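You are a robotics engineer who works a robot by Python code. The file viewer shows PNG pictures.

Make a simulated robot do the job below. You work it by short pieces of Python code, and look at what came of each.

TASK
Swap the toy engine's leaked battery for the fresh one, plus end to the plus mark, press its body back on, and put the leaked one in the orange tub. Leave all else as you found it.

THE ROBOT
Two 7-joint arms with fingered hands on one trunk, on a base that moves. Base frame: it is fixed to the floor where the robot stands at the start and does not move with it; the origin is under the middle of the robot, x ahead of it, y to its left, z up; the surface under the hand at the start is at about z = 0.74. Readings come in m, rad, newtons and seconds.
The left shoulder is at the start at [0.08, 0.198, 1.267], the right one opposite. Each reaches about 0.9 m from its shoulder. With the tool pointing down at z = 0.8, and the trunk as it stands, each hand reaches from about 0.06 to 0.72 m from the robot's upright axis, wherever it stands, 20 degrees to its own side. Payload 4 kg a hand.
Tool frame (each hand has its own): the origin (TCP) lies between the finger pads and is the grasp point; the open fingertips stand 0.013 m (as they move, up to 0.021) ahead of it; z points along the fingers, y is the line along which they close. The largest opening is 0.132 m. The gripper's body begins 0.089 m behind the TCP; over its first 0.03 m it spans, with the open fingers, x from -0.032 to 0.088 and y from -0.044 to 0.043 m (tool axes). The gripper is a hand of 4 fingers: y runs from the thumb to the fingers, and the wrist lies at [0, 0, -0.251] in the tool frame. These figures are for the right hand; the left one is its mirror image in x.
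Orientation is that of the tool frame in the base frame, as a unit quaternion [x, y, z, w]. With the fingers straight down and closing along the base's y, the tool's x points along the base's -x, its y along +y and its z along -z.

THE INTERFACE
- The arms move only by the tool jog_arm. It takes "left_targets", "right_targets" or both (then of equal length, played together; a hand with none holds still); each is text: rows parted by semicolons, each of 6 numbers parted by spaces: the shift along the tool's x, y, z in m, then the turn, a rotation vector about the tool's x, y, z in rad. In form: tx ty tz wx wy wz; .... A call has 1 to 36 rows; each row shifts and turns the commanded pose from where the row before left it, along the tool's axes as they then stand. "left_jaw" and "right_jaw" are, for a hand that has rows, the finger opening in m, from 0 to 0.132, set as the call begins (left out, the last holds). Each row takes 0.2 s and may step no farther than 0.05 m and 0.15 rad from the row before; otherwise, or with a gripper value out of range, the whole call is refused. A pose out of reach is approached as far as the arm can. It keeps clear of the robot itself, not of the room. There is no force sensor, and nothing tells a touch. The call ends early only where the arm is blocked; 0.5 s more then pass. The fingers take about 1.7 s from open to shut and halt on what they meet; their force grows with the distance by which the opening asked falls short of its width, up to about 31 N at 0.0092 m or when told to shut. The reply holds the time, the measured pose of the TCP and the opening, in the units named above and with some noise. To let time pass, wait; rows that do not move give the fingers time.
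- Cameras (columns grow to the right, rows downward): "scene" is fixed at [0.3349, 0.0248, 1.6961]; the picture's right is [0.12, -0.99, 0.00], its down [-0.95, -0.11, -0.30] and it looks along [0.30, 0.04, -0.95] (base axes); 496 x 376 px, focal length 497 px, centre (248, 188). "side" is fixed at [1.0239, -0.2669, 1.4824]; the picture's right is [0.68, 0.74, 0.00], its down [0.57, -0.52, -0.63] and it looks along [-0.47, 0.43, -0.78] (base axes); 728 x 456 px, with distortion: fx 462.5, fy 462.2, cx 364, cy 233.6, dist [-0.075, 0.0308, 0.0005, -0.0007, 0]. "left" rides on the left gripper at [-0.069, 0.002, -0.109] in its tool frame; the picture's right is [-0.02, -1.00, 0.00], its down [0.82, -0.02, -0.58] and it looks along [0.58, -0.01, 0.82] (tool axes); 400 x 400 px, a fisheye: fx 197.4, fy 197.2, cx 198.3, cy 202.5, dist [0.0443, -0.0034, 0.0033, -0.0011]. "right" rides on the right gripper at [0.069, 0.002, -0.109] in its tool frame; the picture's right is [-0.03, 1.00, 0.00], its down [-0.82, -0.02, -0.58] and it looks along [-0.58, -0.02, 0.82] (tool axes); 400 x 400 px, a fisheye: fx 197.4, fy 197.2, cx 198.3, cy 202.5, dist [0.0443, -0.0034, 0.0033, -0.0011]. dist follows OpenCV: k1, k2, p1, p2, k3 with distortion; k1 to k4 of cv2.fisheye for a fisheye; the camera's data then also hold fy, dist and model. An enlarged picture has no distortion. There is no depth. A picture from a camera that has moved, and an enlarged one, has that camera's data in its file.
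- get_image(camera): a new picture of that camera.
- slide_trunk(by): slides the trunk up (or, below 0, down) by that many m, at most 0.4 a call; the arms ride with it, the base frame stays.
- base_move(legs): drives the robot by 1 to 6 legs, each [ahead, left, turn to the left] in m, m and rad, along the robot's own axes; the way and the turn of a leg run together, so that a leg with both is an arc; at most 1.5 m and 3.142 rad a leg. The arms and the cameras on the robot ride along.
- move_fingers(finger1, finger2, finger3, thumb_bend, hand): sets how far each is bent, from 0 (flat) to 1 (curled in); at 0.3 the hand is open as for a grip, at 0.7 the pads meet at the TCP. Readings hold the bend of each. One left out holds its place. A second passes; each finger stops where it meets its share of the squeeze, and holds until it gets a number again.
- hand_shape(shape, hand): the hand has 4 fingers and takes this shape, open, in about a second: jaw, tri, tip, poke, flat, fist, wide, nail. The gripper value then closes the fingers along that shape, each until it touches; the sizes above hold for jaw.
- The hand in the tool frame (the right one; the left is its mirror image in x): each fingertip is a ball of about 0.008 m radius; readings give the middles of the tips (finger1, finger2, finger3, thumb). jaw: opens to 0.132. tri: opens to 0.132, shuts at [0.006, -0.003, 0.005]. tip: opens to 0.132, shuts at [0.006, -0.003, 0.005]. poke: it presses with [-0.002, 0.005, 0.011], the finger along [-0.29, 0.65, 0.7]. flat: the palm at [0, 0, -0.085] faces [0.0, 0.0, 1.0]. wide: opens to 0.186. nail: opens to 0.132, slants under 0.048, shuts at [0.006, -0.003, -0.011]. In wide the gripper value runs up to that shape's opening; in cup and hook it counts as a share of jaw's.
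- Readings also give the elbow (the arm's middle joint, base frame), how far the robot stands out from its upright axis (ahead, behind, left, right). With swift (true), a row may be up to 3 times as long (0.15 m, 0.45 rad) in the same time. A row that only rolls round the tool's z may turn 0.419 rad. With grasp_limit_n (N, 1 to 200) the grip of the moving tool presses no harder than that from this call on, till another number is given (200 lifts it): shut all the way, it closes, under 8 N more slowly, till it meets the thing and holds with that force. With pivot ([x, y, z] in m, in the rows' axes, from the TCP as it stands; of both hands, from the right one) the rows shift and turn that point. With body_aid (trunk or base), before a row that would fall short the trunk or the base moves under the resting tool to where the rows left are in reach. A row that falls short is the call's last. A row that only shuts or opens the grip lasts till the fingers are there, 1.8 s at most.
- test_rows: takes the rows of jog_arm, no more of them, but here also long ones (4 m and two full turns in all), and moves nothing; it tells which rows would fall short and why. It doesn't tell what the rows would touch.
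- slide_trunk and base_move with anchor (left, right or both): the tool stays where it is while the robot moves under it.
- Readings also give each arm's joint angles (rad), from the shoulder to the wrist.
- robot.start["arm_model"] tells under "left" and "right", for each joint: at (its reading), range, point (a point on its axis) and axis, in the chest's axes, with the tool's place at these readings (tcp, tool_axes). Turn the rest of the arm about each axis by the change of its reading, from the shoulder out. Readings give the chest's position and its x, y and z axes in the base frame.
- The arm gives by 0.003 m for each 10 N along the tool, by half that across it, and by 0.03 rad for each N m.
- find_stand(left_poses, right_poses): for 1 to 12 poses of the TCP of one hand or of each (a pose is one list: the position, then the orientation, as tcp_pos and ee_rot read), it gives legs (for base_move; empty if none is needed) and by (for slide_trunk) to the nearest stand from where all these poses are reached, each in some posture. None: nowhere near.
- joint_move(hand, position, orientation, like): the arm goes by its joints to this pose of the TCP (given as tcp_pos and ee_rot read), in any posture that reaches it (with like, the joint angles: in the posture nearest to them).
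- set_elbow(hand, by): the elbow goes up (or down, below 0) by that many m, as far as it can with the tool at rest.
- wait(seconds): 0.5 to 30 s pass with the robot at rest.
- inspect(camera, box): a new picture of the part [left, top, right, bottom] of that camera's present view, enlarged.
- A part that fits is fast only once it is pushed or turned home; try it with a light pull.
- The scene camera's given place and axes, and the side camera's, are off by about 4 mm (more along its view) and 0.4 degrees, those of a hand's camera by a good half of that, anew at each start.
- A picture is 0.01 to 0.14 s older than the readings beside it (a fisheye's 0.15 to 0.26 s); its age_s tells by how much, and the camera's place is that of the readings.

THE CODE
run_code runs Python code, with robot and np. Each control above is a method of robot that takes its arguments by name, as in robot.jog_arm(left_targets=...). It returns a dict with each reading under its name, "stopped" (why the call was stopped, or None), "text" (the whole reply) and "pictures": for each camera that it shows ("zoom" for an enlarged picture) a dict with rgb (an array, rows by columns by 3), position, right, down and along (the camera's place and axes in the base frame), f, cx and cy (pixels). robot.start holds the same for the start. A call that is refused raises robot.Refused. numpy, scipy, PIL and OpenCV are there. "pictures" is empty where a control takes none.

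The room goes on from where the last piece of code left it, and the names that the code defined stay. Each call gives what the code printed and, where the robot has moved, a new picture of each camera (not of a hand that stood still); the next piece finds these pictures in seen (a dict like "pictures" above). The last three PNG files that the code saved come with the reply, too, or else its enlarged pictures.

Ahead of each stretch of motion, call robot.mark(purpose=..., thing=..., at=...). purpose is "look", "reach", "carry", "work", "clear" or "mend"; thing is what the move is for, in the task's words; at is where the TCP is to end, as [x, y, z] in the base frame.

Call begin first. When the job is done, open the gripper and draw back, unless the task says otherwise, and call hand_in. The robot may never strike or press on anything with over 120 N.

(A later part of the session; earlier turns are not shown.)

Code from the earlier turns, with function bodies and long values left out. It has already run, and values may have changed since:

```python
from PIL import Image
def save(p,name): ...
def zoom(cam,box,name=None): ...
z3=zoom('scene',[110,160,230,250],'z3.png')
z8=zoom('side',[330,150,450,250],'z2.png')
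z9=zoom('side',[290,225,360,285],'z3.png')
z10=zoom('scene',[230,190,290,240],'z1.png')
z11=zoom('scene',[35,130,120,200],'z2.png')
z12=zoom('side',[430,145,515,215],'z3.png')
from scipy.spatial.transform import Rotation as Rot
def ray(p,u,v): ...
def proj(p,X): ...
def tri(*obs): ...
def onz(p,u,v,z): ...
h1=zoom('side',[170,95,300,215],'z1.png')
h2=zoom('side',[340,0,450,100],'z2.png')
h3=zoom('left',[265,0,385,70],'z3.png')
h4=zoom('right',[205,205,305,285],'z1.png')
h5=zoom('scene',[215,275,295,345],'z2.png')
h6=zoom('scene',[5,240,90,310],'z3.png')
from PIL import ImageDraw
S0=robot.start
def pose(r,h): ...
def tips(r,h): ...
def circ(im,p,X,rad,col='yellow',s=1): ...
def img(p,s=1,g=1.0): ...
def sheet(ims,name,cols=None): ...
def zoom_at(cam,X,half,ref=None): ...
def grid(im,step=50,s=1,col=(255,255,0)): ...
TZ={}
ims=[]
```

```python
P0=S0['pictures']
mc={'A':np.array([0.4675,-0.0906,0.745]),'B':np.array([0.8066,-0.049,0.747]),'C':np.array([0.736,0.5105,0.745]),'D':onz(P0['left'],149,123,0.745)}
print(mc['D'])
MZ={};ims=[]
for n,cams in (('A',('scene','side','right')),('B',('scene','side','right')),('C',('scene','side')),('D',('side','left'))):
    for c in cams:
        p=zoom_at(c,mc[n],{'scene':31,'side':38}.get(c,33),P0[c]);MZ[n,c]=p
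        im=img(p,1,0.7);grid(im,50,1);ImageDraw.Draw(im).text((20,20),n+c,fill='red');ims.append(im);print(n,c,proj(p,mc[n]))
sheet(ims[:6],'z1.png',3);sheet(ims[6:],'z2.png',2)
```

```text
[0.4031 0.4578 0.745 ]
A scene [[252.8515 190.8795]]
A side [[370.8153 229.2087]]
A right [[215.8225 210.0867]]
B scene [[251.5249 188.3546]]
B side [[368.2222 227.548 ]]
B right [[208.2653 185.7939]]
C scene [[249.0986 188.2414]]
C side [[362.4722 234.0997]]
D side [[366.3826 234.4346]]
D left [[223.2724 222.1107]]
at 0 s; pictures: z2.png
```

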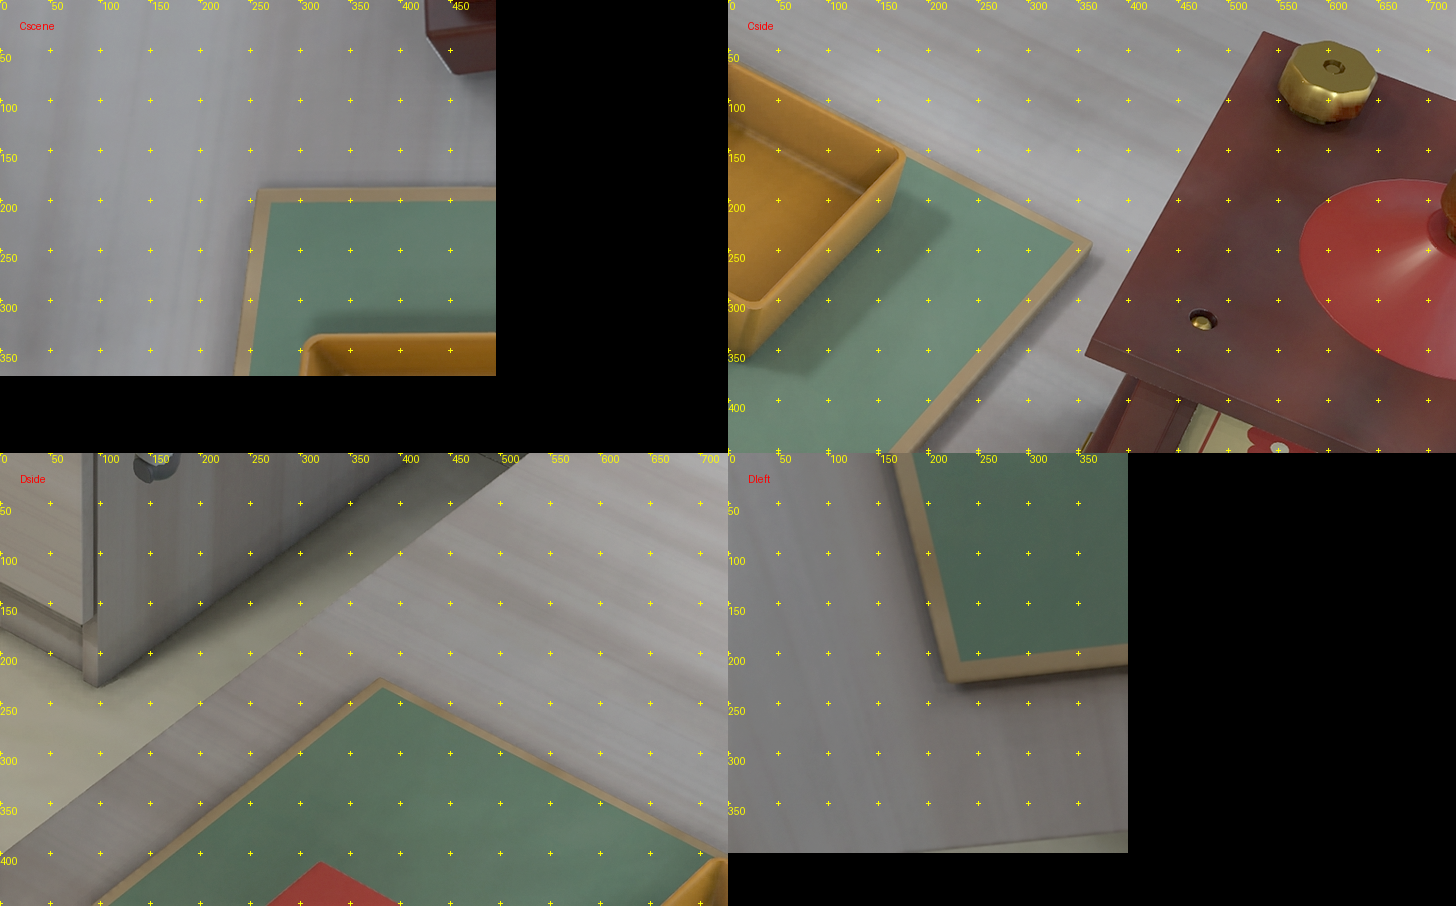

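View /workdir/runs/start0/z1.png

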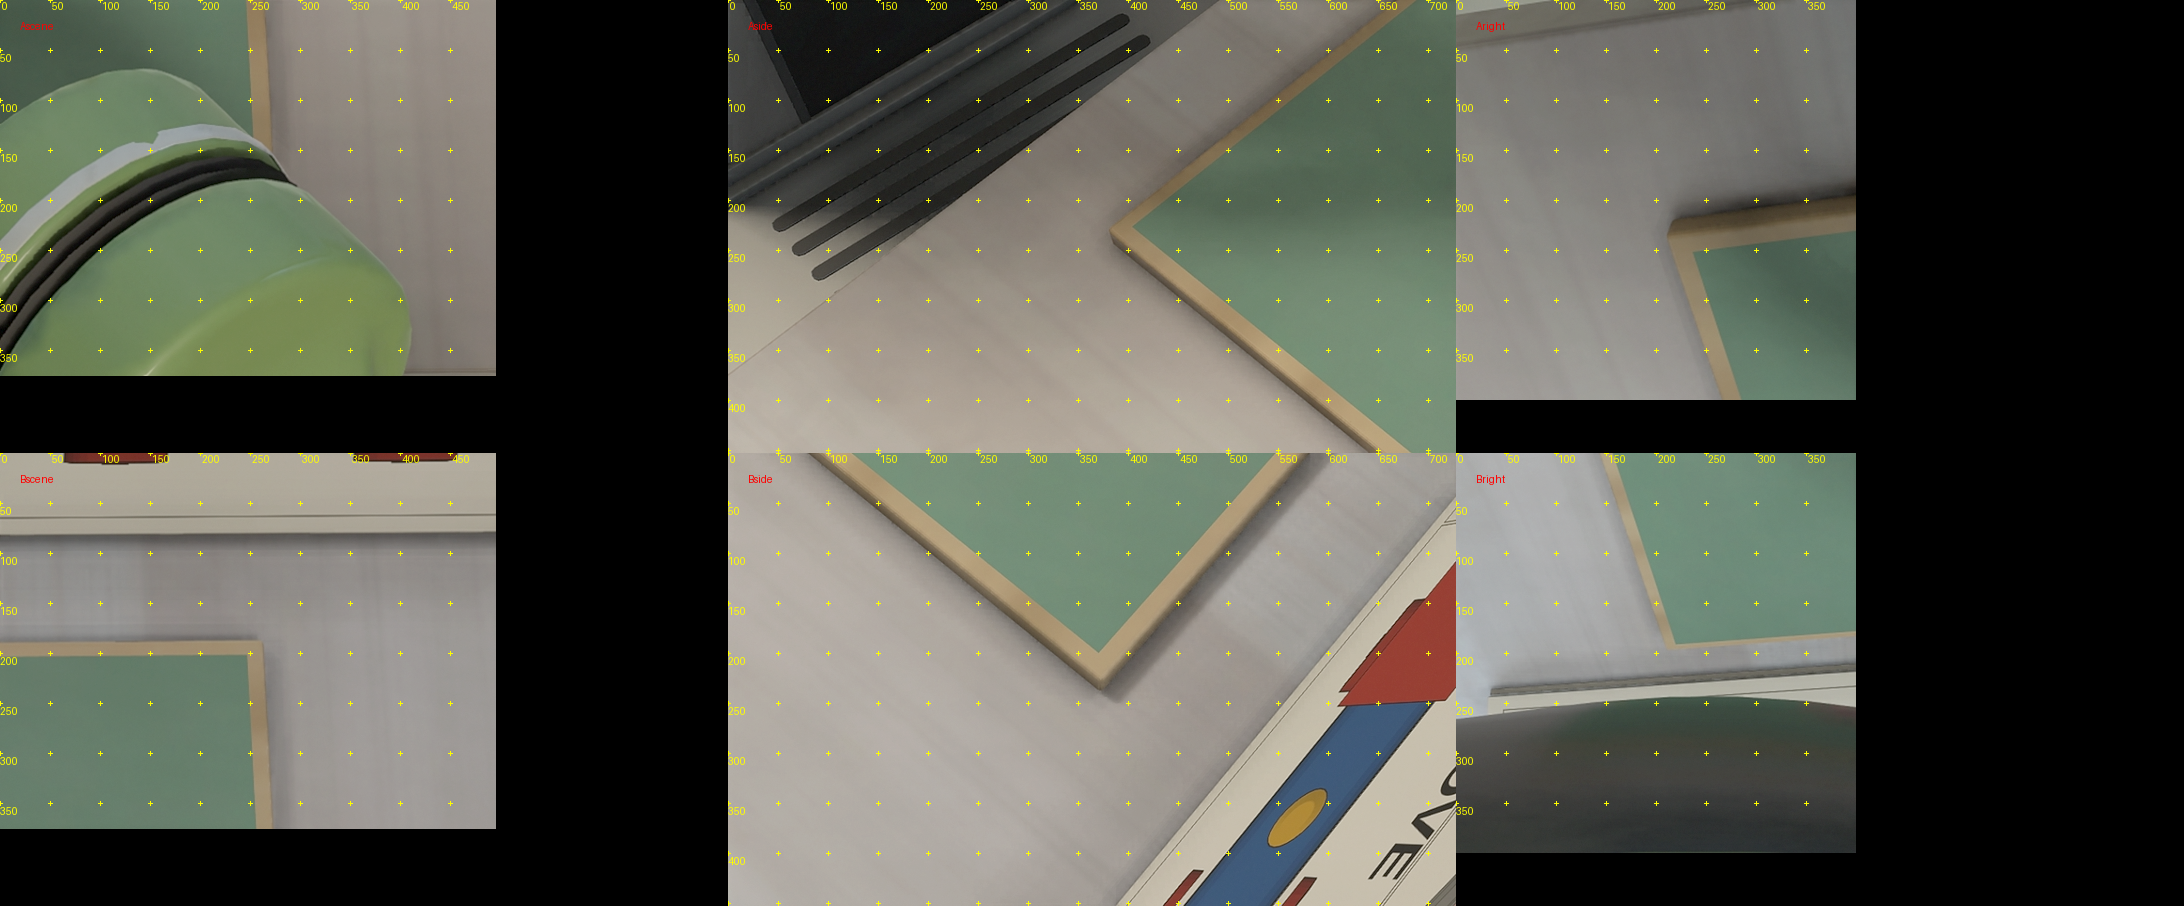

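```python
from scipy.optimize import least_squares
CAMS=['scene','side','left','right']
CORR={c:np.zeros(6) for c in CAMS}
def fix(p,cam,corr=None):
    c=CORR[cam] if corr is None else corr
    M=np.array([p['right'],p['down'],p['along']],float).T
    U,_,Vt=np.linalg.svd(M);M=U@Vt
    M2=M@Rot.from_rotvec(c[:3]).as_matrix()
    q=dict(p);q['position']=np.array(p['position'])+M@c[3:];q['right'],q['down'],q['along']=M2.T
    return q
def camray(p,u,v):
    o,d=ray(p,u,v);M=np.array([p['right'],p['down'],p['along']],float).T
    U,_,Vt=np.linalg.svd(M);M=U@Vt
    dc=np.linalg.solve(np.array([p['right'],p['down'],p['along']],float).T,d);return o,M,dc/np.linalg.norm(dc)
OBS=[] # (cam,o,M,dc,name or fixed point,sigma,radius)
def ob(cam,p,uv,tgt,sig=0.0005,rad=0):
    OBS.append((cam,*camray(p,*uv),tgt,sig,rad))
def nomtips(r,h):
    p,R=pose(r,h);T=np.array([[.018,.074,.005],[-.018,.074,.005],[-.018,-.074,.005],[.018,-.074,.005]])
    if h=='left':T[:,0]*=-1
    return p+T@R.T
TR,TL=nomtips(S0,'right'),nomtips(S0,'left')
sil={('right',0):[(TR[0],[(371,230),(378,190),(410,152),(460,127),(515,119),(550,128)]),(TR[1],[(261,600),(264,570),(290,535),(330,515),(380,511),(420,525)])],
('right',1):[(TR[3],[(1300,225),(1295,185),(1265,150),(1225,130),(1180,124),(1135,135)]),(TR[2],[(1423,580),(1418,545),(1395,512),(1355,497),(1310,496),(1270,510)])],
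('left',0):[(TL[0],[(535,1050),(528,1015),(500,980),(460,955),(420,946),(380,953)]),(TL[1],[(631,1380),(627,1350),(605,1317),(570,1300),(530,1297),(490,1308)])],
('left',1):[(TL[3],[(1108,1040),(1113,1000),(1145,965),(1190,945),(1240,937),(1275,945)]),(TL[2],[(991,1370),(997,1340),(1025,1310),(1065,1295)])]}
for (h,k),L in sil.items():
    for X,pts in L:
        for u,v in pts: ob(h,TZ[h,k],((u%800)/2,(v%800)/2),X,0.0008,0.008)
for key,L in {('side','right',0):[(TR[0],(352,171)),(TR[1],(450,257))],('side','right',1):[(TR[2],(448,262)),(TR[3],(350,163))],('side','left',0):[(TL[0],(442,268)),(TL[1],(335,207))],('side','left',1):[(TL[2],(329,201)),(TL[3],(433,268))]}.items():
    for X,uv in L: ob('side',TZ[key],uv,X,0.0012)
for p,X,uv in ((h5,TR[0],(135,271)),(h5,TR[1],(151,143)),(h6,TL[2],(334,300)),(h6,TL[3],(364,169))): ob('scene',p,uv,X,0.0015)
for (n,c),uv in {('A','side'):(404,227),('A','right'):(237,252),('B','scene'):(247.5,202),('B','side'):(370.5,199),('B','right'):(219,191),('C','scene'):(271,203),('C','side'):(346,242),('D','side'):(382,234),('D','left'):(232,208)}.items(): ob(c,MZ[n,c],uv,'mat'+n,0.0006)
for n,a,b in [('roof++',(51,98),(504,85)),('roof+-',(179,97),(431,147)),('roof--',(176,210),(341,96)),('roof-+',(44,211),(416,36)),('chim',(352,147),(273,206)),('dome',(265,156),(331,183)),('buf+',(432,148),(270,392)),('buf-',(431,247),(192,337))]:
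    ob('scene',z3,a,n,0.0008);ob('side',z8,b,n,0.0008)
ob('left',h3,(107,180),'roof-+',0.001);ob('left',h3,(213,166),'roof--',0.001)
ob('scene',z10,(247,268),'plus');ob('side',z9,(299,161),'plus');ob('right',h4,(102,178),'plus')
for n,a,b in [('tub++',(105,73),(538,179)),('tub+-',(396,71),(374,349)),('tub--',(378,283),(173,237)),('tub-+',(80,280),(340,81))]:
    ob('scene',z11,a,n,0.0012);ob('side',z12,b,n,0.0012)
SAMEZ=[['matA','matB','matC','matD'],['roof++','roof+-','roof--','roof-+']]
PT={}
def BA(verbose=True):
    names=sorted({o[4] for o in OBS if isinstance(o[4],str)})
    x0=np.concatenate([np.concatenate([CORR[c] for c in CAMS])]+[PT.get(n,np.array([.58,.2,.77])) for n in names])
    def res(x):
        C={c:x[6*i:6*i+6] for i,c in enumerate(CAMS)};Rm={c:Rot.from_rotvec(C[c][:3]).as_matrix() for c in CAMS}
        P={n:x[24+3*i:27+3*i] for i,n in enumerate(names)};r=[]
        for cam,o,M,dc,t,sig,rad in OBS:
            X=P[t] if isinstance(t,str) else t
            d=M@Rm[cam]@dc;w=X-(o+M@C[cam][3:]);e=w-d*(w@d)
            r+= [(np.linalg.norm(e)-rad)/sig,0,0] if rad else list(e/sig)
        for c in CAMS:
            k=1 if c in('scene','side') else .55
            r+=list(C[c][:3]/(0.005*k))+list(C[c][3:]/(np.array([.003,.003,.005])*k))
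        for g in SAMEZ:
            m=np.mean([P[n][2] for n in g]);r+=[(P[n][2]-m)/0.0003 for n in g]
        return np.array(r)
    s=least_squares(res,x0,loss='soft_l1',f_scale=2,x_scale=0.001)
    for i,c in enumerate(CAMS): CORR[c]=s.x[6*i:6*i+6]
    for i,n in enumerate(names): PT[n]=s.x[24+3*i:27+3*i]
    if verbose:
        print('cost',s.cost)
        for c in CAMS: print(c,CORR[c])
        for n in names: print(n,PT[n])
        r=res(s.x)[:3*len(OBS)].reshape(-1,3)
        print('big',[(o[0],o[4] if isinstance(o[4],str) else 'tip',round(np.linalg.norm(e),1)) for o,e in zip(OBS,r) if np.linalg.norm(e)>2])
BA()
```

```text
cost 21.258331763867183
scene [ 0.0025  0.0006  0.0003 -0.0004 -0.0019  0.0045]
side [-0.0014 -0.0008 -0.007  -0.0019  0.0011 -0.0079]
left [ 0.0003  0.0006 -0.0018 -0.0008  0.0005 -0.0039]
right [ 0.0009 -0.0023 -0.001  -0.003   0.0003  0.0034]
buf+ [0.6102 0.1229 0.7718]
buf- [0.5631 0.1175 0.7719]
chim [0.583  0.1484 0.851 ]
dome [0.5789 0.1874 0.8353]
matA [ 0.4786 -0.0891  0.7488]
matB [ 0.8044 -0.0472  0.7489]
matC [0.7345 0.4986 0.7488]
matD [0.4088 0.4556 0.7489]
plus [0.5604 0.0288 0.7741]
roof++ [0.5917 0.2825 0.8436]
roof+- [0.5985 0.2281 0.8437]
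roof-+ [0.5415 0.2758 0.8435]
roof-- [0.5482 0.2208 0.8436]
tub++ [0.6751 0.4587 0.7805]
tub+- [0.6888 0.3524 0.7805]
tub-+ [0.5955 0.4489 0.7788]
tub-- [0.608  0.3434 0.7784]
big []
at 0 s; pictures: none, as the robot has not moved
```

```python
ZM=0.7488
ang=np.radians(7.3)
E=np.array([np.sin(ang),-np.cos(ang),0]);N=np.array([np.cos(ang),np.sin(ang),0]);Z=np.array([0,0,1.])
RE=np.array([E,N,Z]).T
O=np.array([0.5764,0.2015,ZM])
def eng(X): return (np.array(X)-O)@RE
def W(a,n,z): return O+a*E+n*N+z*Z
for n in ('buf+','buf-','chim','dome','roof++','roof+-','roof-+','roof--'): print(n,eng(PT[n]))
e1=fix(zoom('side',[345,188,420,245]),'side')
e2=fix(zoom('side',[365,155,440,215]),'side')
e3=fix(zoom('scene',[160,180,225,232]),'scene')
e4=fix(zoom('scene',[112,178,177,232]),'scene')
sheet([grid(img(p,2,0.6),50,2) for p in (e1,e2)],'a1.png',1)
sheet([grid(img(p,2,0.6),50,2) for p in (e4,e3)],'a2.png',2)
```

```text
buf+ [0.0822 0.0235 0.023 ]
buf- [ 0.0817 -0.0238  0.0231]
chim [ 0.0535 -0.0002  0.1022]
dome [0.0143 0.0007 0.0865]
roof++ [-0.0784  0.0255  0.0948]
roof+- [-0.0236  0.0253  0.0949]
roof-+ [-0.0782 -0.0252  0.0947]
roof-- [-0.0227 -0.0255  0.0948]
at 0 s; pictures: a1.png, a2.png
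```

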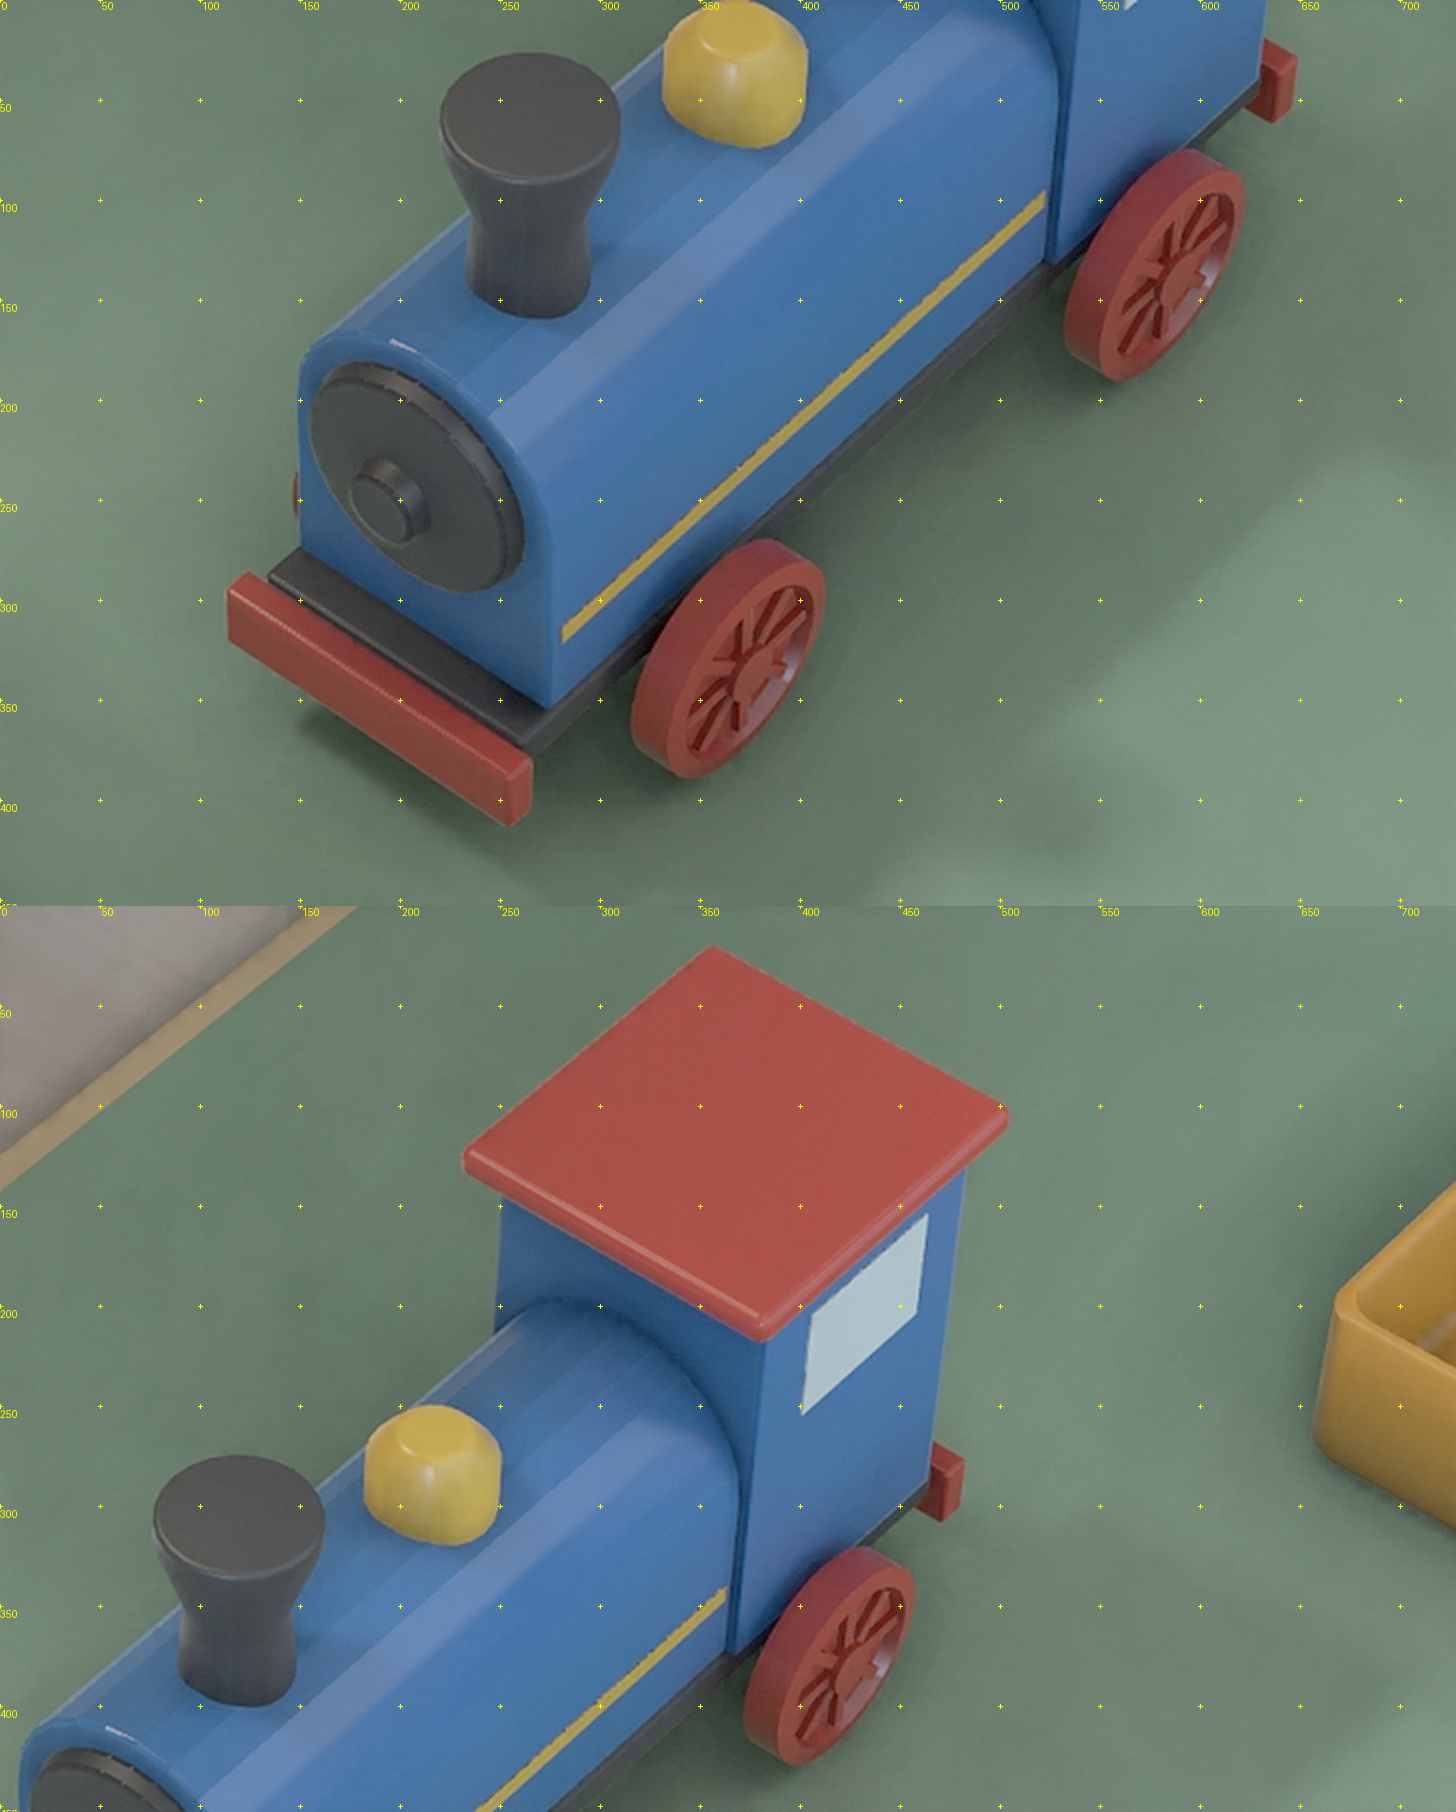

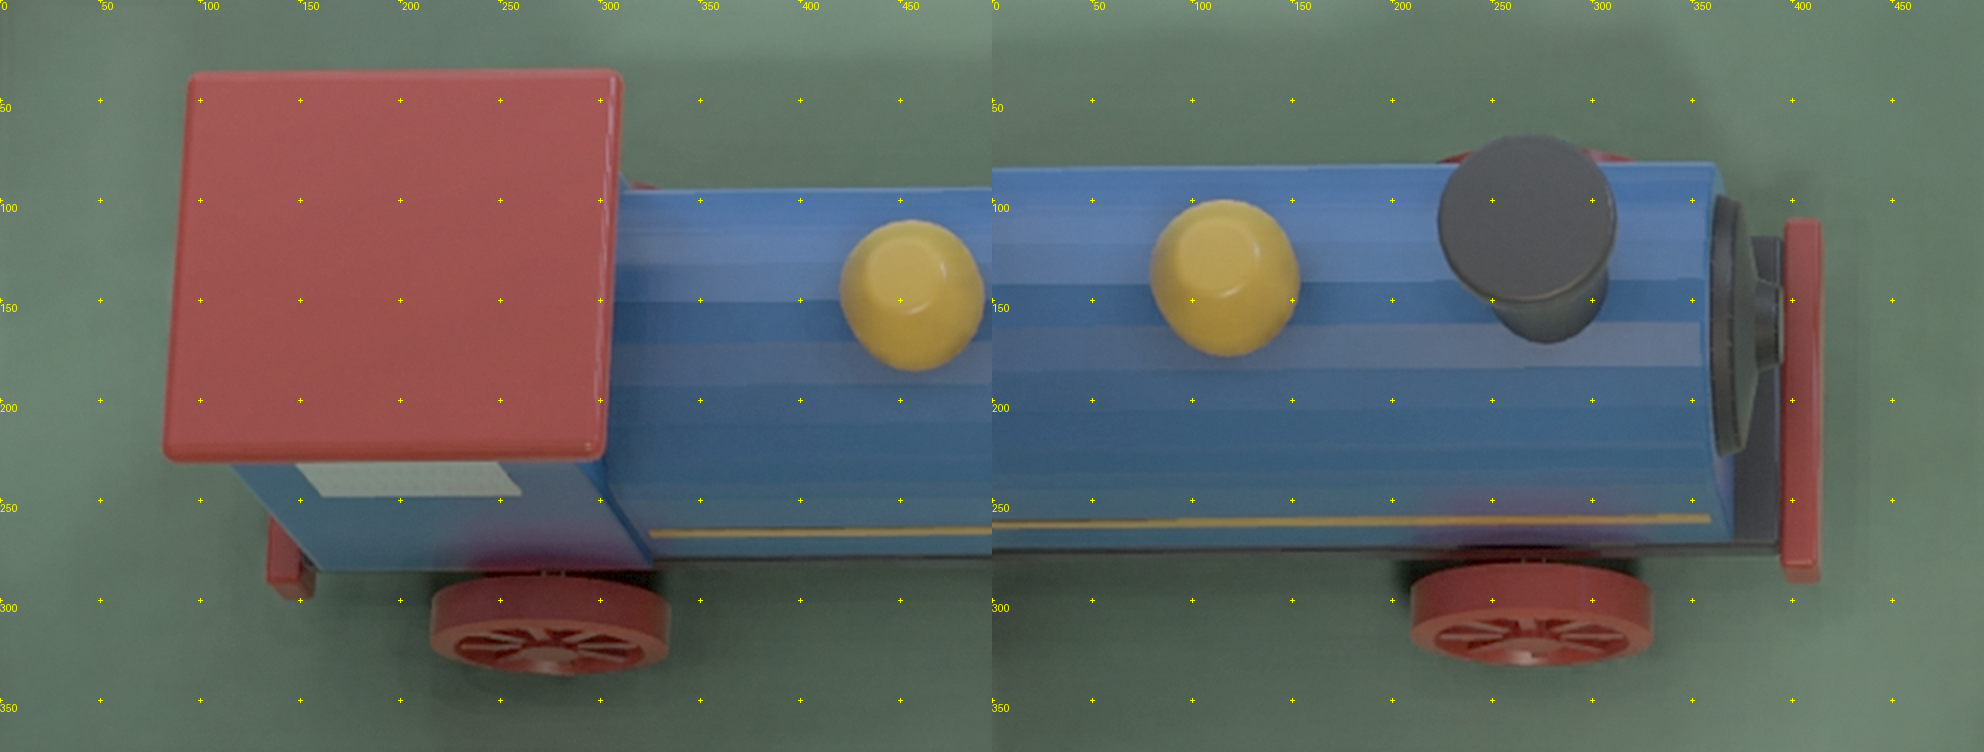

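```python
def sym(p1,uv1,p2,uv2):
    # point (a,+n,z) in p1 and its mirror (a,-n,z) in p2
    def r(x): return np.r_[proj(p1,W(x[0],x[1],x[2]))[0]-uv1,proj(p2,W(x[0],-x[1],x[2]))[0]-uv2]
    s=least_squares(r,[0,.02,.02],x_scale=.001);return s.x,np.abs(s.fun).max()
def onn(p,u,v,n):
    o,d=ray(p,u,v);t=(n-(o-O)@N)/(d@N);return eng(o+t*d)
h=lambda x,y:np.array([x/2,y/2])
print('front hub',sym(e1,h(755,673),e3,h(1530-992,637)))
print('rear hub',sym(e1,h(1178,277),e4,h(551,647)))
print('body front bottom',sym(e1,h(552,708),e3,h(1731-992,538)))
print('cab front bottom',sym(e1,h(1058,262),e4,h(652,567)))
print('cab rear bottom',sym(e1,h(1257,80),e4,h(322,570)))
print('stripe front',sym(e1,h(563,634),e3,h(1710-992,518)))
print('buffer top front',sym(e1,h(512,775),e3,h(1817-992,563)))
print('rear buffer',sym(e1,h(1297,58),e4,h(267,582)))
print('wheel rim',[onn(e1,*h(*q),0.034) for q in ((700,778),(825,600),(790,568),(675,720))])
print('boiler side top',onn(e1,*h(552,540),0.0205),onn(e1,*h(1057,90),0.0205))
print('buffer bottom',onn(e1,*h(512,826),0.0245))
AM=S0['arm_model']
def FK(h,q,chest=np.array([0.003,0.0002,1.2665]),yaw=0):
    m=AM[h];R=np.eye(3);t=np.zeros(3);pts=[]
    for i in range(7):
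        p=np.array(m['point'][i]);a=np.array(m['axis'][i]);a=a/np.linalg.norm(a)
        pts.append(R@p+t)
        Ri=Rot.from_rotvec(a*(q[i]-m['at'][i])).as_matrix()
        t=R@(p-Ri@p)+t;R=R@Ri
    Ry=Rot.from_rotvec([0,0,yaw]).as_matrix()
    return chest+Ry@(R@np.array(m['tcp'])+t),Ry@R@np.array(m['tool_axes']).T,chest+np.array(pts)@Ry.T
def IK(h,p,R,q0,chest):
    rg=np.array(AM[h]['range'])
    def r(q):
        a,b,_=FK(h,q,chest);return np.r_[(a-p),0.2*Rot.from_matrix(b@R.T).as_rotvec(),0.002*(q-q0)]
    s=least_squares(r,np.clip(q0,rg[:,0]+1e-4,rg[:,1]-1e-4),bounds=(rg[:,0],rg[:,1]))
    return s.x,np.linalg.norm(s.fun[:6])
print(FK('right',S0['right_joint angles'])[:2])
```

```text
front hub (array([0.0457, 0.0319, 0.0156]), np.float64(1.4537591980028992))
rear hub (array([-0.044 ,  0.032 ,  0.0163]), np.float64(1.1240674504837216))
body front bottom (array([0.0729, 0.0209, 0.0249]), np.float64(0.8893879090027781))
cab front bottom (array([-0.029 ,  0.0229,  0.025 ]), np.float64(0.42690988881008707))
cab rear bottom (array([-0.0743,  0.0223,  0.0235]), np.float64(0.23308336867239632))
stripe front (array([0.0713, 0.0213, 0.0381]), np.float64(0.12033993758194583))
buffer top front (array([0.0844, 0.0242, 0.0248]), np.float64(0.2191570455105989))
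rear buffer (array([-0.0819,  0.0237,  0.0228]), np.float64(0.5593301918264615))
wheel rim [array([0.0584, 0.034 , 0.0076]), array([0.0338, 0.034 , 0.0207]), array([0.0418, 0.034 , 0.0342]), array([0.0642, 0.034 , 0.0247])]
boiler side top [0.0729 0.0205 0.0569] [-0.0285  0.0205  0.0563]
buffer bottom [0.0845 0.0245 0.0149]
(array([ 0.3877, -0.0245,  0.8851]), array([[-1.    ,  0.0003,  0.0005],
       [ 0.0003,  1.    ,  0.0014],
       [-0.0005,  0.0014, -1.    ]]))
at 0 s; pictures: none, as the robot has not moved
```

```python
RD=np.array([-E,N,-Z]).T
def Rhold(th):
    th=np.radians(th);return np.array([-E*np.cos(th)+Z*np.sin(th),N,-E*np.sin(th)-Z*np.cos(th)]).T
def Rz(a): return Rot.from_rotvec([0,0,np.radians(a)]).as_matrix()
RH=Rhold(66);pH=W(0.0455,0,0.016)-RH@np.array([-0.018,0,0.013])
tubc=np.mean([PT[k] for k in PT if k.startswith('tub')],0);print('tub',tubc,eng(tubc),'hold',pH)
Lp={'body':(W(0,0,.055),RD),'up':(W(0,0,.13),RD),'setA':(W(-.16,-.065,.031),RD),'setB':(W(0,.125,.031),RD),'tub':(tubc*[1,1,0]+[0,0,ZM+.03],RD),'tubup':(tubc*[1,1,0]+[0,0,ZM+.1],RD),'fresh':(np.array([.575,.03,.772]),Rz(-108.5)@RD)}
for ch in ([0,0,0],[0,0,-.1],[.08,0,0],[.08,0,-.05],[.1,.05,-.03]):
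    c=np.array([0.003,0.0002,1.2665])+ch;print('chest',ch)
    q,e=IK('right',pH,RH,np.array([-.2,0,1,1,1.5,2,2.]),c);print('  hold',q.round(2),round(e,4),FK('right',q,c)[2][3])
    for k,(p,R) in Lp.items():
        q,e=IK('left',p,R,np.array([.2,-.2,1.2,.9,1.,-2.3,1.]),c);print('  ',k,q.round(2),round(e,4),FK('left',q,c)[2][3])
def P7(p,R): return [float(x) for x in np.r_[p,Rot.from_matrix(R).as_quat()]]
r=robot.find_stand(left_poses=[P7(*Lp[k]) for k in Lp],right_poses=[P7(pH,RH)]);print(r['text'])
```

```text
tub [0.6418 0.4008 0.7795] [-0.1894  0.0902  0.0307] hold [0.5828 0.1519 0.7865]
chest [0, 0, 0]
  hold [-0.43  0.72 -0.21  1.33  2.86  2.09  2.81] 0.1539 [ 0.2859 -0.1055  1.012 ]
   body [ 0.01  0.15  0.86  0.71  0.74 -2.14  0.86] 0.0 [0.2694 0.1988 1.0438]
   up [ 0.01  0.14  1.06  0.67  0.9  -2.39  1.02] 0.0 [0.2745 0.1988 1.0734]
   setA [ 0.36 -0.1   0.94  0.9   0.76 -2.17  0.52] 0.0 [0.2047 0.2436 1.0144]
   setB [ 0.03  1.19 -0.2   0.33  0.45 -1.53  0.54] 0.0104 [0.3974 0.2074 1.1432]
   tub [ 0.35  0.97  0.06  0.38  0.51 -1.68  0.29] 0.0004 [0.3642 0.2999 1.1165]
   tubup [ 0.35  0.8   0.37  0.46  0.66 -1.99  0.44] 0.0001 [0.3535 0.296  1.1186]
   fresh [-0.33  0.36  0.57  0.72  0.67 -2.02 -0.77] 0.0001 [0.2843 0.1284 1.0368]
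chest [0, 0, -0.1]
  hold [-0.36  0.82 -0.21  1.39  2.86  2.38  2.66] 0.1251 [ 0.3138 -0.1114  0.9349]
   body [ 0.01  0.14  1.13  0.64  0.96 -2.47  1.08] 0.0 [0.2769 0.1988 0.9868]
   up [ 0.01  0.2   1.36  0.42  1.1  -2.64  1.22] 0.0 [0.2833 0.1989 1.0381]
   setA [ 0.36 -0.14  1.23  0.86  1.01 -2.53  0.77] 0.0 [0.2135 0.2469 0.9538]
   setB [ 0.03  1.01  0.21  0.38  0.64 -1.96  0.74] 0.0002 [0.394  0.2073 1.0556]
   tub [ 0.35  0.78  0.44  0.47  0.72 -2.1   0.5 ] 0.0001 [0.353  0.2958 1.0262]
   tubup [ 0.35  0.8   0.57  0.47  0.86 -2.33  0.64] 0.0001 [0.3564 0.297  1.0533]
   fresh [-0.33  0.34  0.72  0.84  0.94 -2.44 -0.5 ] 0.0 [0.2906 0.1263 0.9588]
chest [0.08, 0, 0]
  hold [-0.44  0.58 -0.21  1.53  2.86  2.25  2.74] 0.1394 [ 0.3296 -0.1193  0.9824]
   body [ 0.01 -0.25  1.1   0.94  0.81 -2.26  0.93] 0.0 [0.2711 0.1982 1.0212]
   up [ 0.01 -0.29  1.36  0.86  0.99 -2.5   1.1 ] 0.0 [0.2781 0.1983 1.0566]
   setA [ 0.44 -0.42  1.05  1.16  0.81 -2.25  0.5 ] 0.0 [0.2151 0.2221 0.9991]
   setB [ 0.04  0.43  0.6   0.57  0.63 -1.95  0.72] 0.0001 [0.3946 0.2059 1.0594]
   tub [ 0.4   0.33  0.66  0.65  0.66 -2.    0.39] 0.0 [0.3594 0.281  1.0463]
   tubup [ 0.4   0.3   0.82  0.68  0.82 -2.26  0.54] 0.0 [0.3608 0.2816 1.0658]
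   fresh [-0.38 -0.02  0.78  0.99  0.77 -2.19 -0.61] 0.0 [0.2909 0.1448 1.0027]
chest [0.08, 0, -0.05]
  hold [-0.4   0.61 -0.21  1.58  2.86  2.4   2.67] 0.1244 [ 0.3419 -0.1215  0.9395]
   body [ 0.01 -0.28  1.26  0.91  0.93 -2.43  1.05] 0.0 [0.2756 0.1983 0.9926]
   up [ 0.01 -0.3   1.57  0.71  1.08 -2.62  1.2 ] 0.0 [0.2824 0.1983 1.041 ]
   setA [ 0.44 -0.46  1.19  1.17  0.95 -2.45  0.63] 0.0 [0.22   0.2244 0.9655]
   setB [ 0.04  0.4   0.73  0.59  0.73 -2.13  0.82] 0.0 [0.3935 0.2058 1.0223]
   tub [ 0.4   0.3   0.77  0.68  0.77 -2.19  0.5 ] 0.0 [0.3597 0.2811 1.0092]
   tubup [ 0.4   0.31  0.93  0.66  0.94 -2.44  0.66] 0.0 [0.3652 0.2835 1.0364]
   fresh [-0.38 -0.02  0.85  1.06  0.92 -2.42 -0.46] 0.0 [0.2959 0.1428 0.9624]
chest [0.1, 0.05, -0.03]
  hold [-0.24  0.57 -0.21  1.51  2.86  2.61  2.32] 0.115 [ 0.3588 -0.1046  0.9504]
   body [-0.11 -0.36  1.25  0.97  0.89 -2.37  1.13] 0.0 [0.2757 0.2362 1.0026]
   up [-0.11 -0.41  1.56  0.81  1.04 -2.57  1.28] 0.0 [0.2825 0.2354 1.0472]
   setA [ 0.33 -0.6   1.17  1.3   0.9  -2.38  0.7 ] 0.0 [0.2053 0.2551 0.9763]
   setB [-0.06  0.29  0.78  0.63  0.72 -2.1   0.9 ] 0.0 [0.3937 0.2349 1.0271]
   tub [ 0.32  0.11  0.88  0.77  0.77 -2.19  0.58] 0.0 [0.3512 0.3038 1.0082]
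   tubup [ 0.32  0.1   1.05  0.74  0.94 -2.44  0.75] 0.0 [0.357  0.3057 1.0353]
   fresh [-0.5  -0.01  0.83  1.01  0.85 -2.31 -0.42] 0.0 [0.3087 0.177  0.9807]
legs: [[0.3, 0.0, 0.0]]
by: 0.0
at 0 s; pictures: scene, side
```

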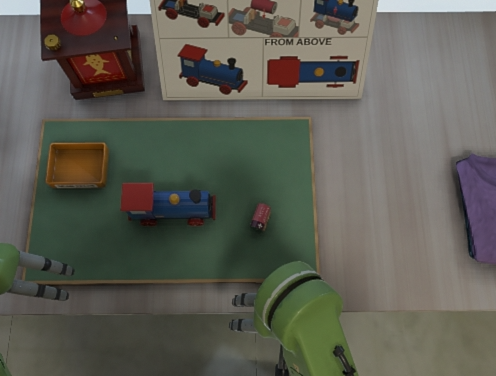

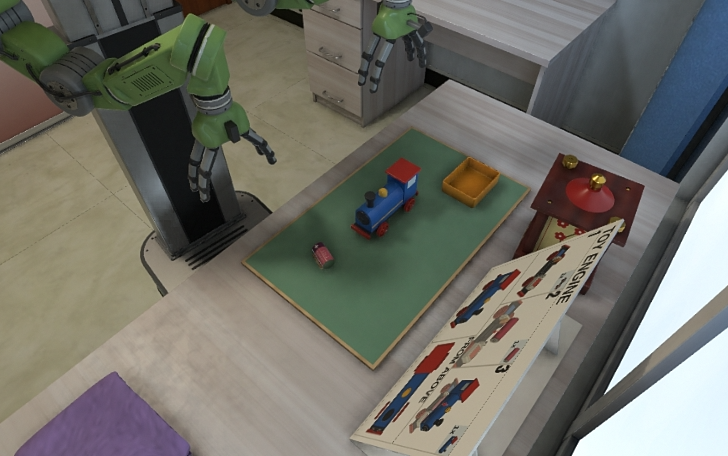

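```python
rng=np.random.default_rng(0)
C0=np.array([0.003,0.0002,1.2665])
def IKs(h,p,R,chest,yaw=0,n=25):
    rg=np.array(AM[h]['range']);out=[]
    Ry=Rz(-np.degrees(yaw));p2=chest+Ry@(p-chest);R2=Ry@R
    for i in range(n):
        q0=rg[:,0]+rng.random(7)*(rg[:,1]-rg[:,0]);q0[:4]=[-.2,.2,.8,.9]
        q,e=IK(h,p2,R2,q0,chest)
        if e<0.002 and not any(np.abs(q[4:]-o[4:]).max()<.4 for o in out): out.append(q)
    return out
import time;t=time.time()
for ch,yaw in (([0,0,-.12],0),([.1,0,-.05],0),([.1,.1,-.1],0),([.15,.15,-.15],0),([.15,.25,-.15],0),([.3,0,0],0),([.1,-.1,-.15],.4)):
    print(ch,yaw,[q.round(2) for q in IKs('right',pH,RH,C0+ch,yaw,12)])
print(time.time()-t)
for h in ('left','right'):
    print(h,FK(h,np.zeros(7)))
```

```text
[0, 0, -0.12] 0 [array([-0.23,  0.51,  0.46,  0.57, -2.54,  1.77,  2.6 ]), array([-0.23,  0.52,  0.79,  0.03,  1.68, -1.67,  0.33])]
[0.1, 0, -0.05] 0 [array([-0.28,  0.04,  0.7 ,  0.75, -2.49,  1.68,  2.62]), array([-0.28,  0.16,  0.36,  1.05,  1.68, -1.73,  0.59])]
[0.1, 0.1, -0.1] 0 [array([-0.05, -0.05,  0.7 ,  1.03,  1.87, -2.08,  0.79]), array([-0.05, -0.17,  1.07,  0.67, -2.66,  2.01,  2.44])]
[0.15, 0.15, -0.15] 0 [array([ 0.07, -0.25,  0.83,  1.3 ,  2.11, -2.38,  1.1 ]), array([ 0.07, -0.27,  0.86,  1.27, -2.83,  2.38,  2.44])]
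[0.15, 0.25, -0.15] 0 [array([ 0.32, -0.37,  1.28,  0.79,  2.37, -2.77,  1.14])]
[0.3, 0, 0] 0 [array([-0.49, -0.9 ,  1.66,  0.32, -2.16,  1.26,  2.43]), array([-0.49, -0.71,  0.97,  1.1 ,  1.59, -1.37,  0.34])]
[0.1, -0.1, -0.15] 0.4 [array([-0.06, -0.19,  0.84,  1.21,  1.58, -1.68,  0.9 ]), array([-0.06, -0.43,  1.48,  0.56, -2.47,  1.54,  2.87])]
7.722975492477417
left (array([0.0826, 0.1973, 0.3746]), array([[-0.    ,  1.    ,  0.0016],
       [ 1.    , -0.    ,  0.0007],
       [ 0.0007,  0.0016, -1.    ]]), array([[0.0811, 0.1967, 1.3669],
       [0.0812, 0.1968, 1.2669],
       [0.0815, 0.1969, 1.099 ],
       [0.1179, 0.1971, 0.9311],
       [0.0819, 0.1971, 0.8334],
       [0.0822, 0.1972, 0.6259],
       [0.0823, 0.1972, 0.5559]]))
right (array([ 0.0823, -0.1976,  0.3743]), array([[ 0.0001,  1.    ,  0.0015],
       [ 1.    , -0.0002,  0.0006],
       [ 0.0006,  0.0015, -1.    ]]), array([[ 0.0811, -0.1983,  1.3667],
       [ 0.0812, -0.1982,  1.2666],
       [ 0.0815, -0.1981,  1.0987],
       [ 0.1176, -0.198 ,  0.9308],
       [ 0.0818, -0.1979,  0.8331],
       [ 0.082 , -0.1978,  0.6256],
       [ 0.082 , -0.1978,  0.5556]]))
at 0 s; pictures: none, as the robot has not moved
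```

```python
def RL(th):
    th=np.radians(th);return np.array([-(E*np.cos(th)+Z*np.sin(th)),N,E*np.sin(th)-Z*np.cos(th)]).T
RB=np.array([E,-N,-Z]).T
def pl(X,R,off=(0.018,0,0.013)): return X-R@np.array(off),R
fb=np.array([.575,.03,ZM+.013])
Lq=[('hold66',*pl(W(-.044,0,.016),RL(66))),('hold55',*pl(W(-.044,0,.016),RL(55))),('bat45',*pl(W(0,0,.037),RL(45))),('bat20',*pl(W(0,0,.037),RL(20))),('tub',*pl(W(-.19,.09,.02),RL(20))),('tubup',*pl(W(-.19,.09,.08),RL(20))),('freshF',*pl(fb,Rz(-108.5)@RL(0))),('freshF20',*pl(fb,Rz(-108.5)@RL(20))),('freshFup',*pl(fb+[0,0,.07],Rz(-108.5)@RL(20))),('freshR',*pl(fb,Rz(71.5)@RL(20)))]
Rq=[('body',W(0,0,.055),RB),('up',W(0,0,.13),RB),('park',np.array([.55,-.17,.88]),RB),('set',W(.1,.125,.031),RB),('hold',W(.0635,0,.028),RB)]
for ch in ([.1,.08,-.03],[.12,.1,-.05],[.15,.1,0],[.18,.1,0],[.15,.15,0]):
    c=C0+ch;print('chest',ch)
    for k,p,R in Lq:
        q,e=IK('left',p,R,np.array([.2,-.2,1.,.9,1.5,-2.3,1.]),c);print('  L',k,q.round(2),round(e,4),FK('left',q,c)[2][3])
    for k,p,R in Rq:
        q,e=IK('right',p,R,np.array([-.4,-.2,1.,.9,2.2,2.3,-.5]),c);print('  R',k,q.round(2),round(e,4),FK('right',q,c)[2][3])
```

```text
chest [0.1, 0.08, -0.03]
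  L hold66 [ 0.51 -0.13  0.82  0.75  1.97 -2.36  0.6 ] 0.0 [0.2809 0.3324 0.9639]
  L hold55 [ 0.44 -0.22  0.91  0.89  1.79 -2.31  0.67] 0.0 [0.269  0.3186 0.9658]
  L bat45 [ 0.26 -0.33  1.01  1.06  1.59 -2.23  0.82] 0.0 [0.2574 0.2968 0.9697]
  L bat20 [-0.01 -0.34  1.08  1.15  1.2  -2.3   1.08] 0.0 [0.2661 0.2765 0.9788]
  L tub [ 0.41  0.17  0.77  0.81  1.21 -2.33  0.66] 0.0 [0.3514 0.3514 1.0023]
  L tubup [ 0.41  0.14  0.96  0.77  1.38 -2.54  0.86] 0.0 [0.3555 0.3532 1.0275]
  L freshF [-0.57  0.04  0.7   1.14  0.91 -2.39 -0.29] 0.0001 [0.3042 0.1977 0.9692]
  L freshF20 [-0.51  0.43  0.5   0.77  1.31 -2.75 -0.03] 0.0001 [0.3792 0.1661 1.0132]
  L freshFup [-0.51  0.34  0.99  0.4   1.42 -2.86  0.08] 0.0 [0.3794 0.1659 1.0732]
  L freshR [-0.63 -0.27  0.99  1.12  0.44 -1.83  2.56] 0.0001 [0.2568 0.2226 0.9721]
  R body [-0.68  0.23  0.81  0.75  2.33  2.26 -0.26] 0.0 [0.339  0.0094 1.021 ]
  R up [-0.68  0.23  1.02  0.68  2.15  2.51 -0.44] 0.0 [0.3446 0.014  1.0557]
  R park [ 0.14 -0.56  1.66  0.86  2.11  2.56 -1.3 ] 0.0 [ 0.2566 -0.1286  1.0496]
  R set [-0.42  0.72  0.37  0.49  2.52  1.92 -0.33] 0.0001 [ 0.4338 -0.0059  1.0649]
  R hold [-0.57  0.08  0.87  0.82  2.35  2.22 -0.35] 0.0 [ 0.3262 -0.0259  1.0013]
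chest [0.12, 0.1, -0.05]
  L hold66 [ 0.49 -0.29  0.94  0.86  2.01 -2.39  0.69] 0.0 [0.2742 0.3356 0.9441]
  L hold55 [ 0.42 -0.37  1.01  0.99  1.82 -2.34  0.75] 0.0 [0.2644 0.3249 0.9472]
  L bat45 [ 0.22 -0.45  1.08  1.16  1.62 -2.25  0.91] 0.0 [0.256  0.3089 0.9516]
  L bat20 [-0.06 -0.43  1.16  1.21  1.24 -2.36  1.19] 0.0 [0.2702 0.2928 0.9634]
  L tub [ 0.39  0.02  0.92  0.88  1.3  -2.45  0.78] 0.0 [0.3509 0.3585 0.9806]
  L tubup [ 0.39 -0.01  1.15  0.77  1.46 -2.63  0.97] 0.0 [0.3556 0.3605 1.0131]
  L freshF [-0.64  0.02  0.74  1.18  0.99 -2.51 -0.14] 0.0 [0.318  0.2109 0.9517]
  L freshF20 [-0.56  0.36  0.66  0.72  1.44 -2.86  0.14] 0.0 [0.3877 0.1795 1.0012]
  L freshFup [-0.56  0.3   1.15  0.29  1.44 -2.86  0.14] 0.0 [0.3876 0.1795 1.0712]
  L freshR [-0.7  -0.29  1.04  1.14  0.45 -1.91  2.66] 0.0001 [0.272  0.238  0.9573]
  R body [-0.67  0.08  0.98  0.81  2.24  2.39 -0.36] 0.0 [0.3404 0.013  0.9986]
  R up [-0.67  0.08  1.24  0.66  2.07  2.61 -0.52] 0.0 [0.3463 0.0177 1.0423]
  R park [ 0.2  -0.61  1.66  0.99  1.93  2.77 -1.54] 0.0001 [ 0.2671 -0.1116  1.0263]
  R set [-0.4   0.51  0.6   0.58  2.43  2.1  -0.44] 0.0001 [ 0.43   -0.0014  1.0281]
  R hold [-0.55 -0.06  1.01  0.9   2.28  2.34 -0.44] 0.0 [ 0.3262 -0.021   0.9803]
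chest [0.15, 0.1, 0]
  L hold66 [ 0.53 -0.31  0.83  0.86  1.94 -2.35  0.53] 0.0 [0.2876 0.3296 0.9797]
  L hold55 [ 0.45 -0.41  0.9   1.03  1.75 -2.27  0.59] 0.0 [0.2723 0.3169 0.982 ]
  L bat45 [ 0.24 -0.51  0.97  1.23  1.54 -2.15  0.75] 0.0 [0.2556 0.3028 0.9859]
  L bat20 [-0.07 -0.51  1.03  1.32  1.13 -2.2   1.05] 0.0 [0.2643 0.2948 0.9924]
  L tub [ 0.42 -0.07  0.85  0.97  1.2  -2.32  0.64] 0.0 [0.3518 0.3502 1.0053]
  L tubup [ 0.42 -0.12  1.05  0.94  1.37 -2.54  0.85] 0.0 [0.3557 0.352  1.0288]
  L freshF [-0.68 -0.08  0.72  1.18  0.84 -2.3  -0.25] 0.0001 [0.3207 0.225  0.9858]
  L freshF20 [-0.59  0.28  0.56  0.84  1.26 -2.66 -0.02] 0.0 [0.3928 0.1879 1.0198]
  L freshFup [-0.59  0.16  1.02  0.57  1.45 -2.86  0.18] 0.0 [0.3931 0.1877 1.0698]
  L freshR [-0.75 -0.36  0.95  1.18  0.37 -1.78  2.67] 0.0001 [0.279  0.253  0.9906]
  R body [-0.72 -0.01  0.9   0.9   2.33  2.26 -0.22] 0.0 [0.3458 0.0012 1.0216]
  R up [-0.72 -0.04  1.14  0.84  2.15  2.52 -0.41] 0.0 [0.3515 0.0062 1.0546]
  R park [ 0.22 -0.79  1.6   1.11  2.16  2.49 -1.33] 0.0 [ 0.2586 -0.1041  1.0594]
  R set [-0.42  0.37  0.62  0.64  2.48  2.   -0.37] 0.0 [ 0.4331 -0.0075  1.0481]
  R hold [-0.59 -0.15  0.93  0.98  2.37  2.19 -0.31] 0.0 [ 0.3299 -0.0321  1.0063]
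chest [0.18, 0.1, 0]
  L hold66 [ 0.57 -0.42  0.89  0.92  1.97 -2.42  0.56] 0.0 [0.2947 0.3184 0.9802]
  L hold55 [ 0.49 -0.52  0.94  1.1   1.78 -2.33  0.6 ] 0.0 [0.278  0.3059 0.9823]
  L bat45 [ 0.26 -0.62  0.98  1.32  1.55 -2.17  0.75] 0.0 [0.2573 0.2959 0.9859]
  L bat20 [-0.07 -0.62  1.03  1.44  1.13 -2.2   1.06] 0.0 [0.2648 0.2968 0.9907]
  L tub [ 0.45 -0.19  0.91  1.05  1.24 -2.37  0.66] 0.0 [0.356  0.3422 0.9988]
  L tubup [ 0.45 -0.26  1.13  1.    1.42 -2.59  0.86] 0.0 [0.3602 0.3442 1.0248]
  L freshF [-0.73 -0.17  0.75  1.26  0.86 -2.33 -0.18] 0.0001 [0.3307 0.2356 0.9801]
  L freshF20 [-0.63  0.15  0.66  0.91  1.34 -2.73  0.09] 0.0 [0.399  0.1968 1.0099]
  L freshFup [-0.63  0.01  1.17  0.57  1.46 -2.86  0.22] 0.0 [0.3994 0.1965 1.0681]
  L freshR [-0.81 -0.44  0.97  1.25  0.37 -1.8   2.73] 0.0001 [0.2917 0.2655 0.9882]
  R body [-0.76 -0.11  0.95  0.98  2.3   2.29 -0.2 ] 0.0 [ 0.3557 -0.0085  1.0148]
  R up [-0.76 -0.15  1.21  0.9   2.12  2.55 -0.39] 0.0 [ 0.3616 -0.0029  1.0495]
  R park [ 0.24 -0.93  1.61  1.25  2.16  2.5  -1.35] 0.0 [ 0.2604 -0.0978  1.0582]
  R set [-0.45  0.22  0.73  0.73  2.44  2.07 -0.38] 0.0 [ 0.4359 -0.0145  1.034 ]
  R hold [-0.63 -0.26  0.97  1.07  2.35  2.22 -0.29] 0.0 [ 0.3376 -0.0423  1.0005]
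chest [0.15, 0.15, 0]
  L hold66 [ 0.4  -0.39  0.82  0.97  1.87 -2.17  0.49] 0.0 [0.2693 0.3629 0.9746]
  L hold55 [ 0.32 -0.47  0.88  1.11  1.67 -2.11  0.58] 0.0 [0.2562 0.3551 0.9781]
  L bat45 [ 0.08 -0.53  0.95  1.27  1.45 -1.99  0.78] 0.0 [0.2482 0.3484 0.9834]
  L bat20 [-0.21 -0.48  1.02  1.3   1.06 -2.12  1.14] 0.0 [0.2705 0.3386 0.9928]
  L tub [ 0.31 -0.15  0.89  1.02  1.18 -2.28  0.72] 0.0 [0.3402 0.3816 1.001 ]
  L tubup [ 0.31 -0.2   1.08  1.    1.35 -2.49  0.92] 0.0 [0.345  0.3831 1.0237]
  L freshF [-0.77  0.05  0.68  1.05  0.8  -2.23 -0.2 ] 0.0 [0.3371 0.2456 0.9978]
  L freshF20 [-0.67  0.44  0.46  0.72  1.15 -2.49 -0.08] 0.0001 [0.4075 0.2068 1.0382]
  L freshFup [-0.67  0.36  0.74  0.65  1.48 -2.86  0.26] 0.0 [0.4074 0.2068 1.0659]
  L freshR [-0.84 -0.21  0.91  1.05  0.34 -1.77  2.76] 0.0001 [0.2984 0.2726 0.9971]
  R body [-0.63 -0.16  0.99  0.99  2.3   2.3  -0.34] 0.0 [0.3296 0.023  1.0145]
  R up [-0.63 -0.21  1.26  0.89  2.12  2.54 -0.52] 0.0 [0.3359 0.0275 1.0508]
  R park [ 0.37 -0.73  1.62  1.02  2.18  2.46 -1.45] 0.0 [ 0.2702 -0.0628  1.0632]
  R set [-0.33  0.26  0.71  0.69  2.46  2.04 -0.48] 0.0 [0.4227 0.018  1.0391]
  R hold [-0.49 -0.27  0.99  1.05  2.36  2.22 -0.43] 0.0 [ 0.3138 -0.0046  1.0022]
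at 0 s; pictures: none, as the robot has not moved
```

```python
pr=fix(P0['right'],'right');pL=fix(P0['left'],'left');ps=fix(P0['side'],'side')
print('base front',onz(pr,205,52,0.25),onz(pr,205,58,0.1),onz(pr,205,52,0.15))
print('leg feet',onz(pr,303,108,0),onz(pr,92,140,0),onz(pr,385,118,0),onz(pL,123,248,0))
print('table edge',onz(pr,200,137,.74),onz(pr,330,133,.74),onz(pL,45,174,.74),onz(ps,447,80,.74))
print('column',onz(ps,200,262,0.2),onz(ps,243,228,0.2),onz(ps,200,262,0.3),onz(ps,243,228,0.3))
print('lantern',tri((fix(P0['scene'],'scene'),41,55),(ps,560,153)),tri((fix(P0['scene'],'scene'),130,50),(ps,531,207)))
a=zoom('left',[0,100,200,300],'b1.png');b=zoom('right',[200,0,400,200],'b2.png')
```

```text
base front [0.2232 0.0004 0.25  ] [0.2293 0.0048 0.1   ] [0.2101 0.0036 0.15  ]
leg feet [0.4341 0.5152 0.    ] [ 0.5814 -0.6226  0.    ] [0.397  1.1506 0.    ] [-0.7542  0.9844  0.    ]
table edge [ 0.3948 -0.0236  0.74  ] [0.3804 0.166  0.74  ] [0.3167 0.7016 0.74  ] [0.3138 0.7019 0.74  ]
column [-0.0292 -0.0705  0.2   ] [-0.0589  0.124   0.2   ] [ 0.0528 -0.0861  0.3   ] [0.0254 0.0932 0.3   ]
lantern (array([0.788 , 0.4497, 0.9185]), np.float64(0.0024144132855927797)) (array([0.8267, 0.3001, 0.906 ]), np.float64(0.00014912755127350778))
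at 0 s; pictures: b1.png, b2.png
```

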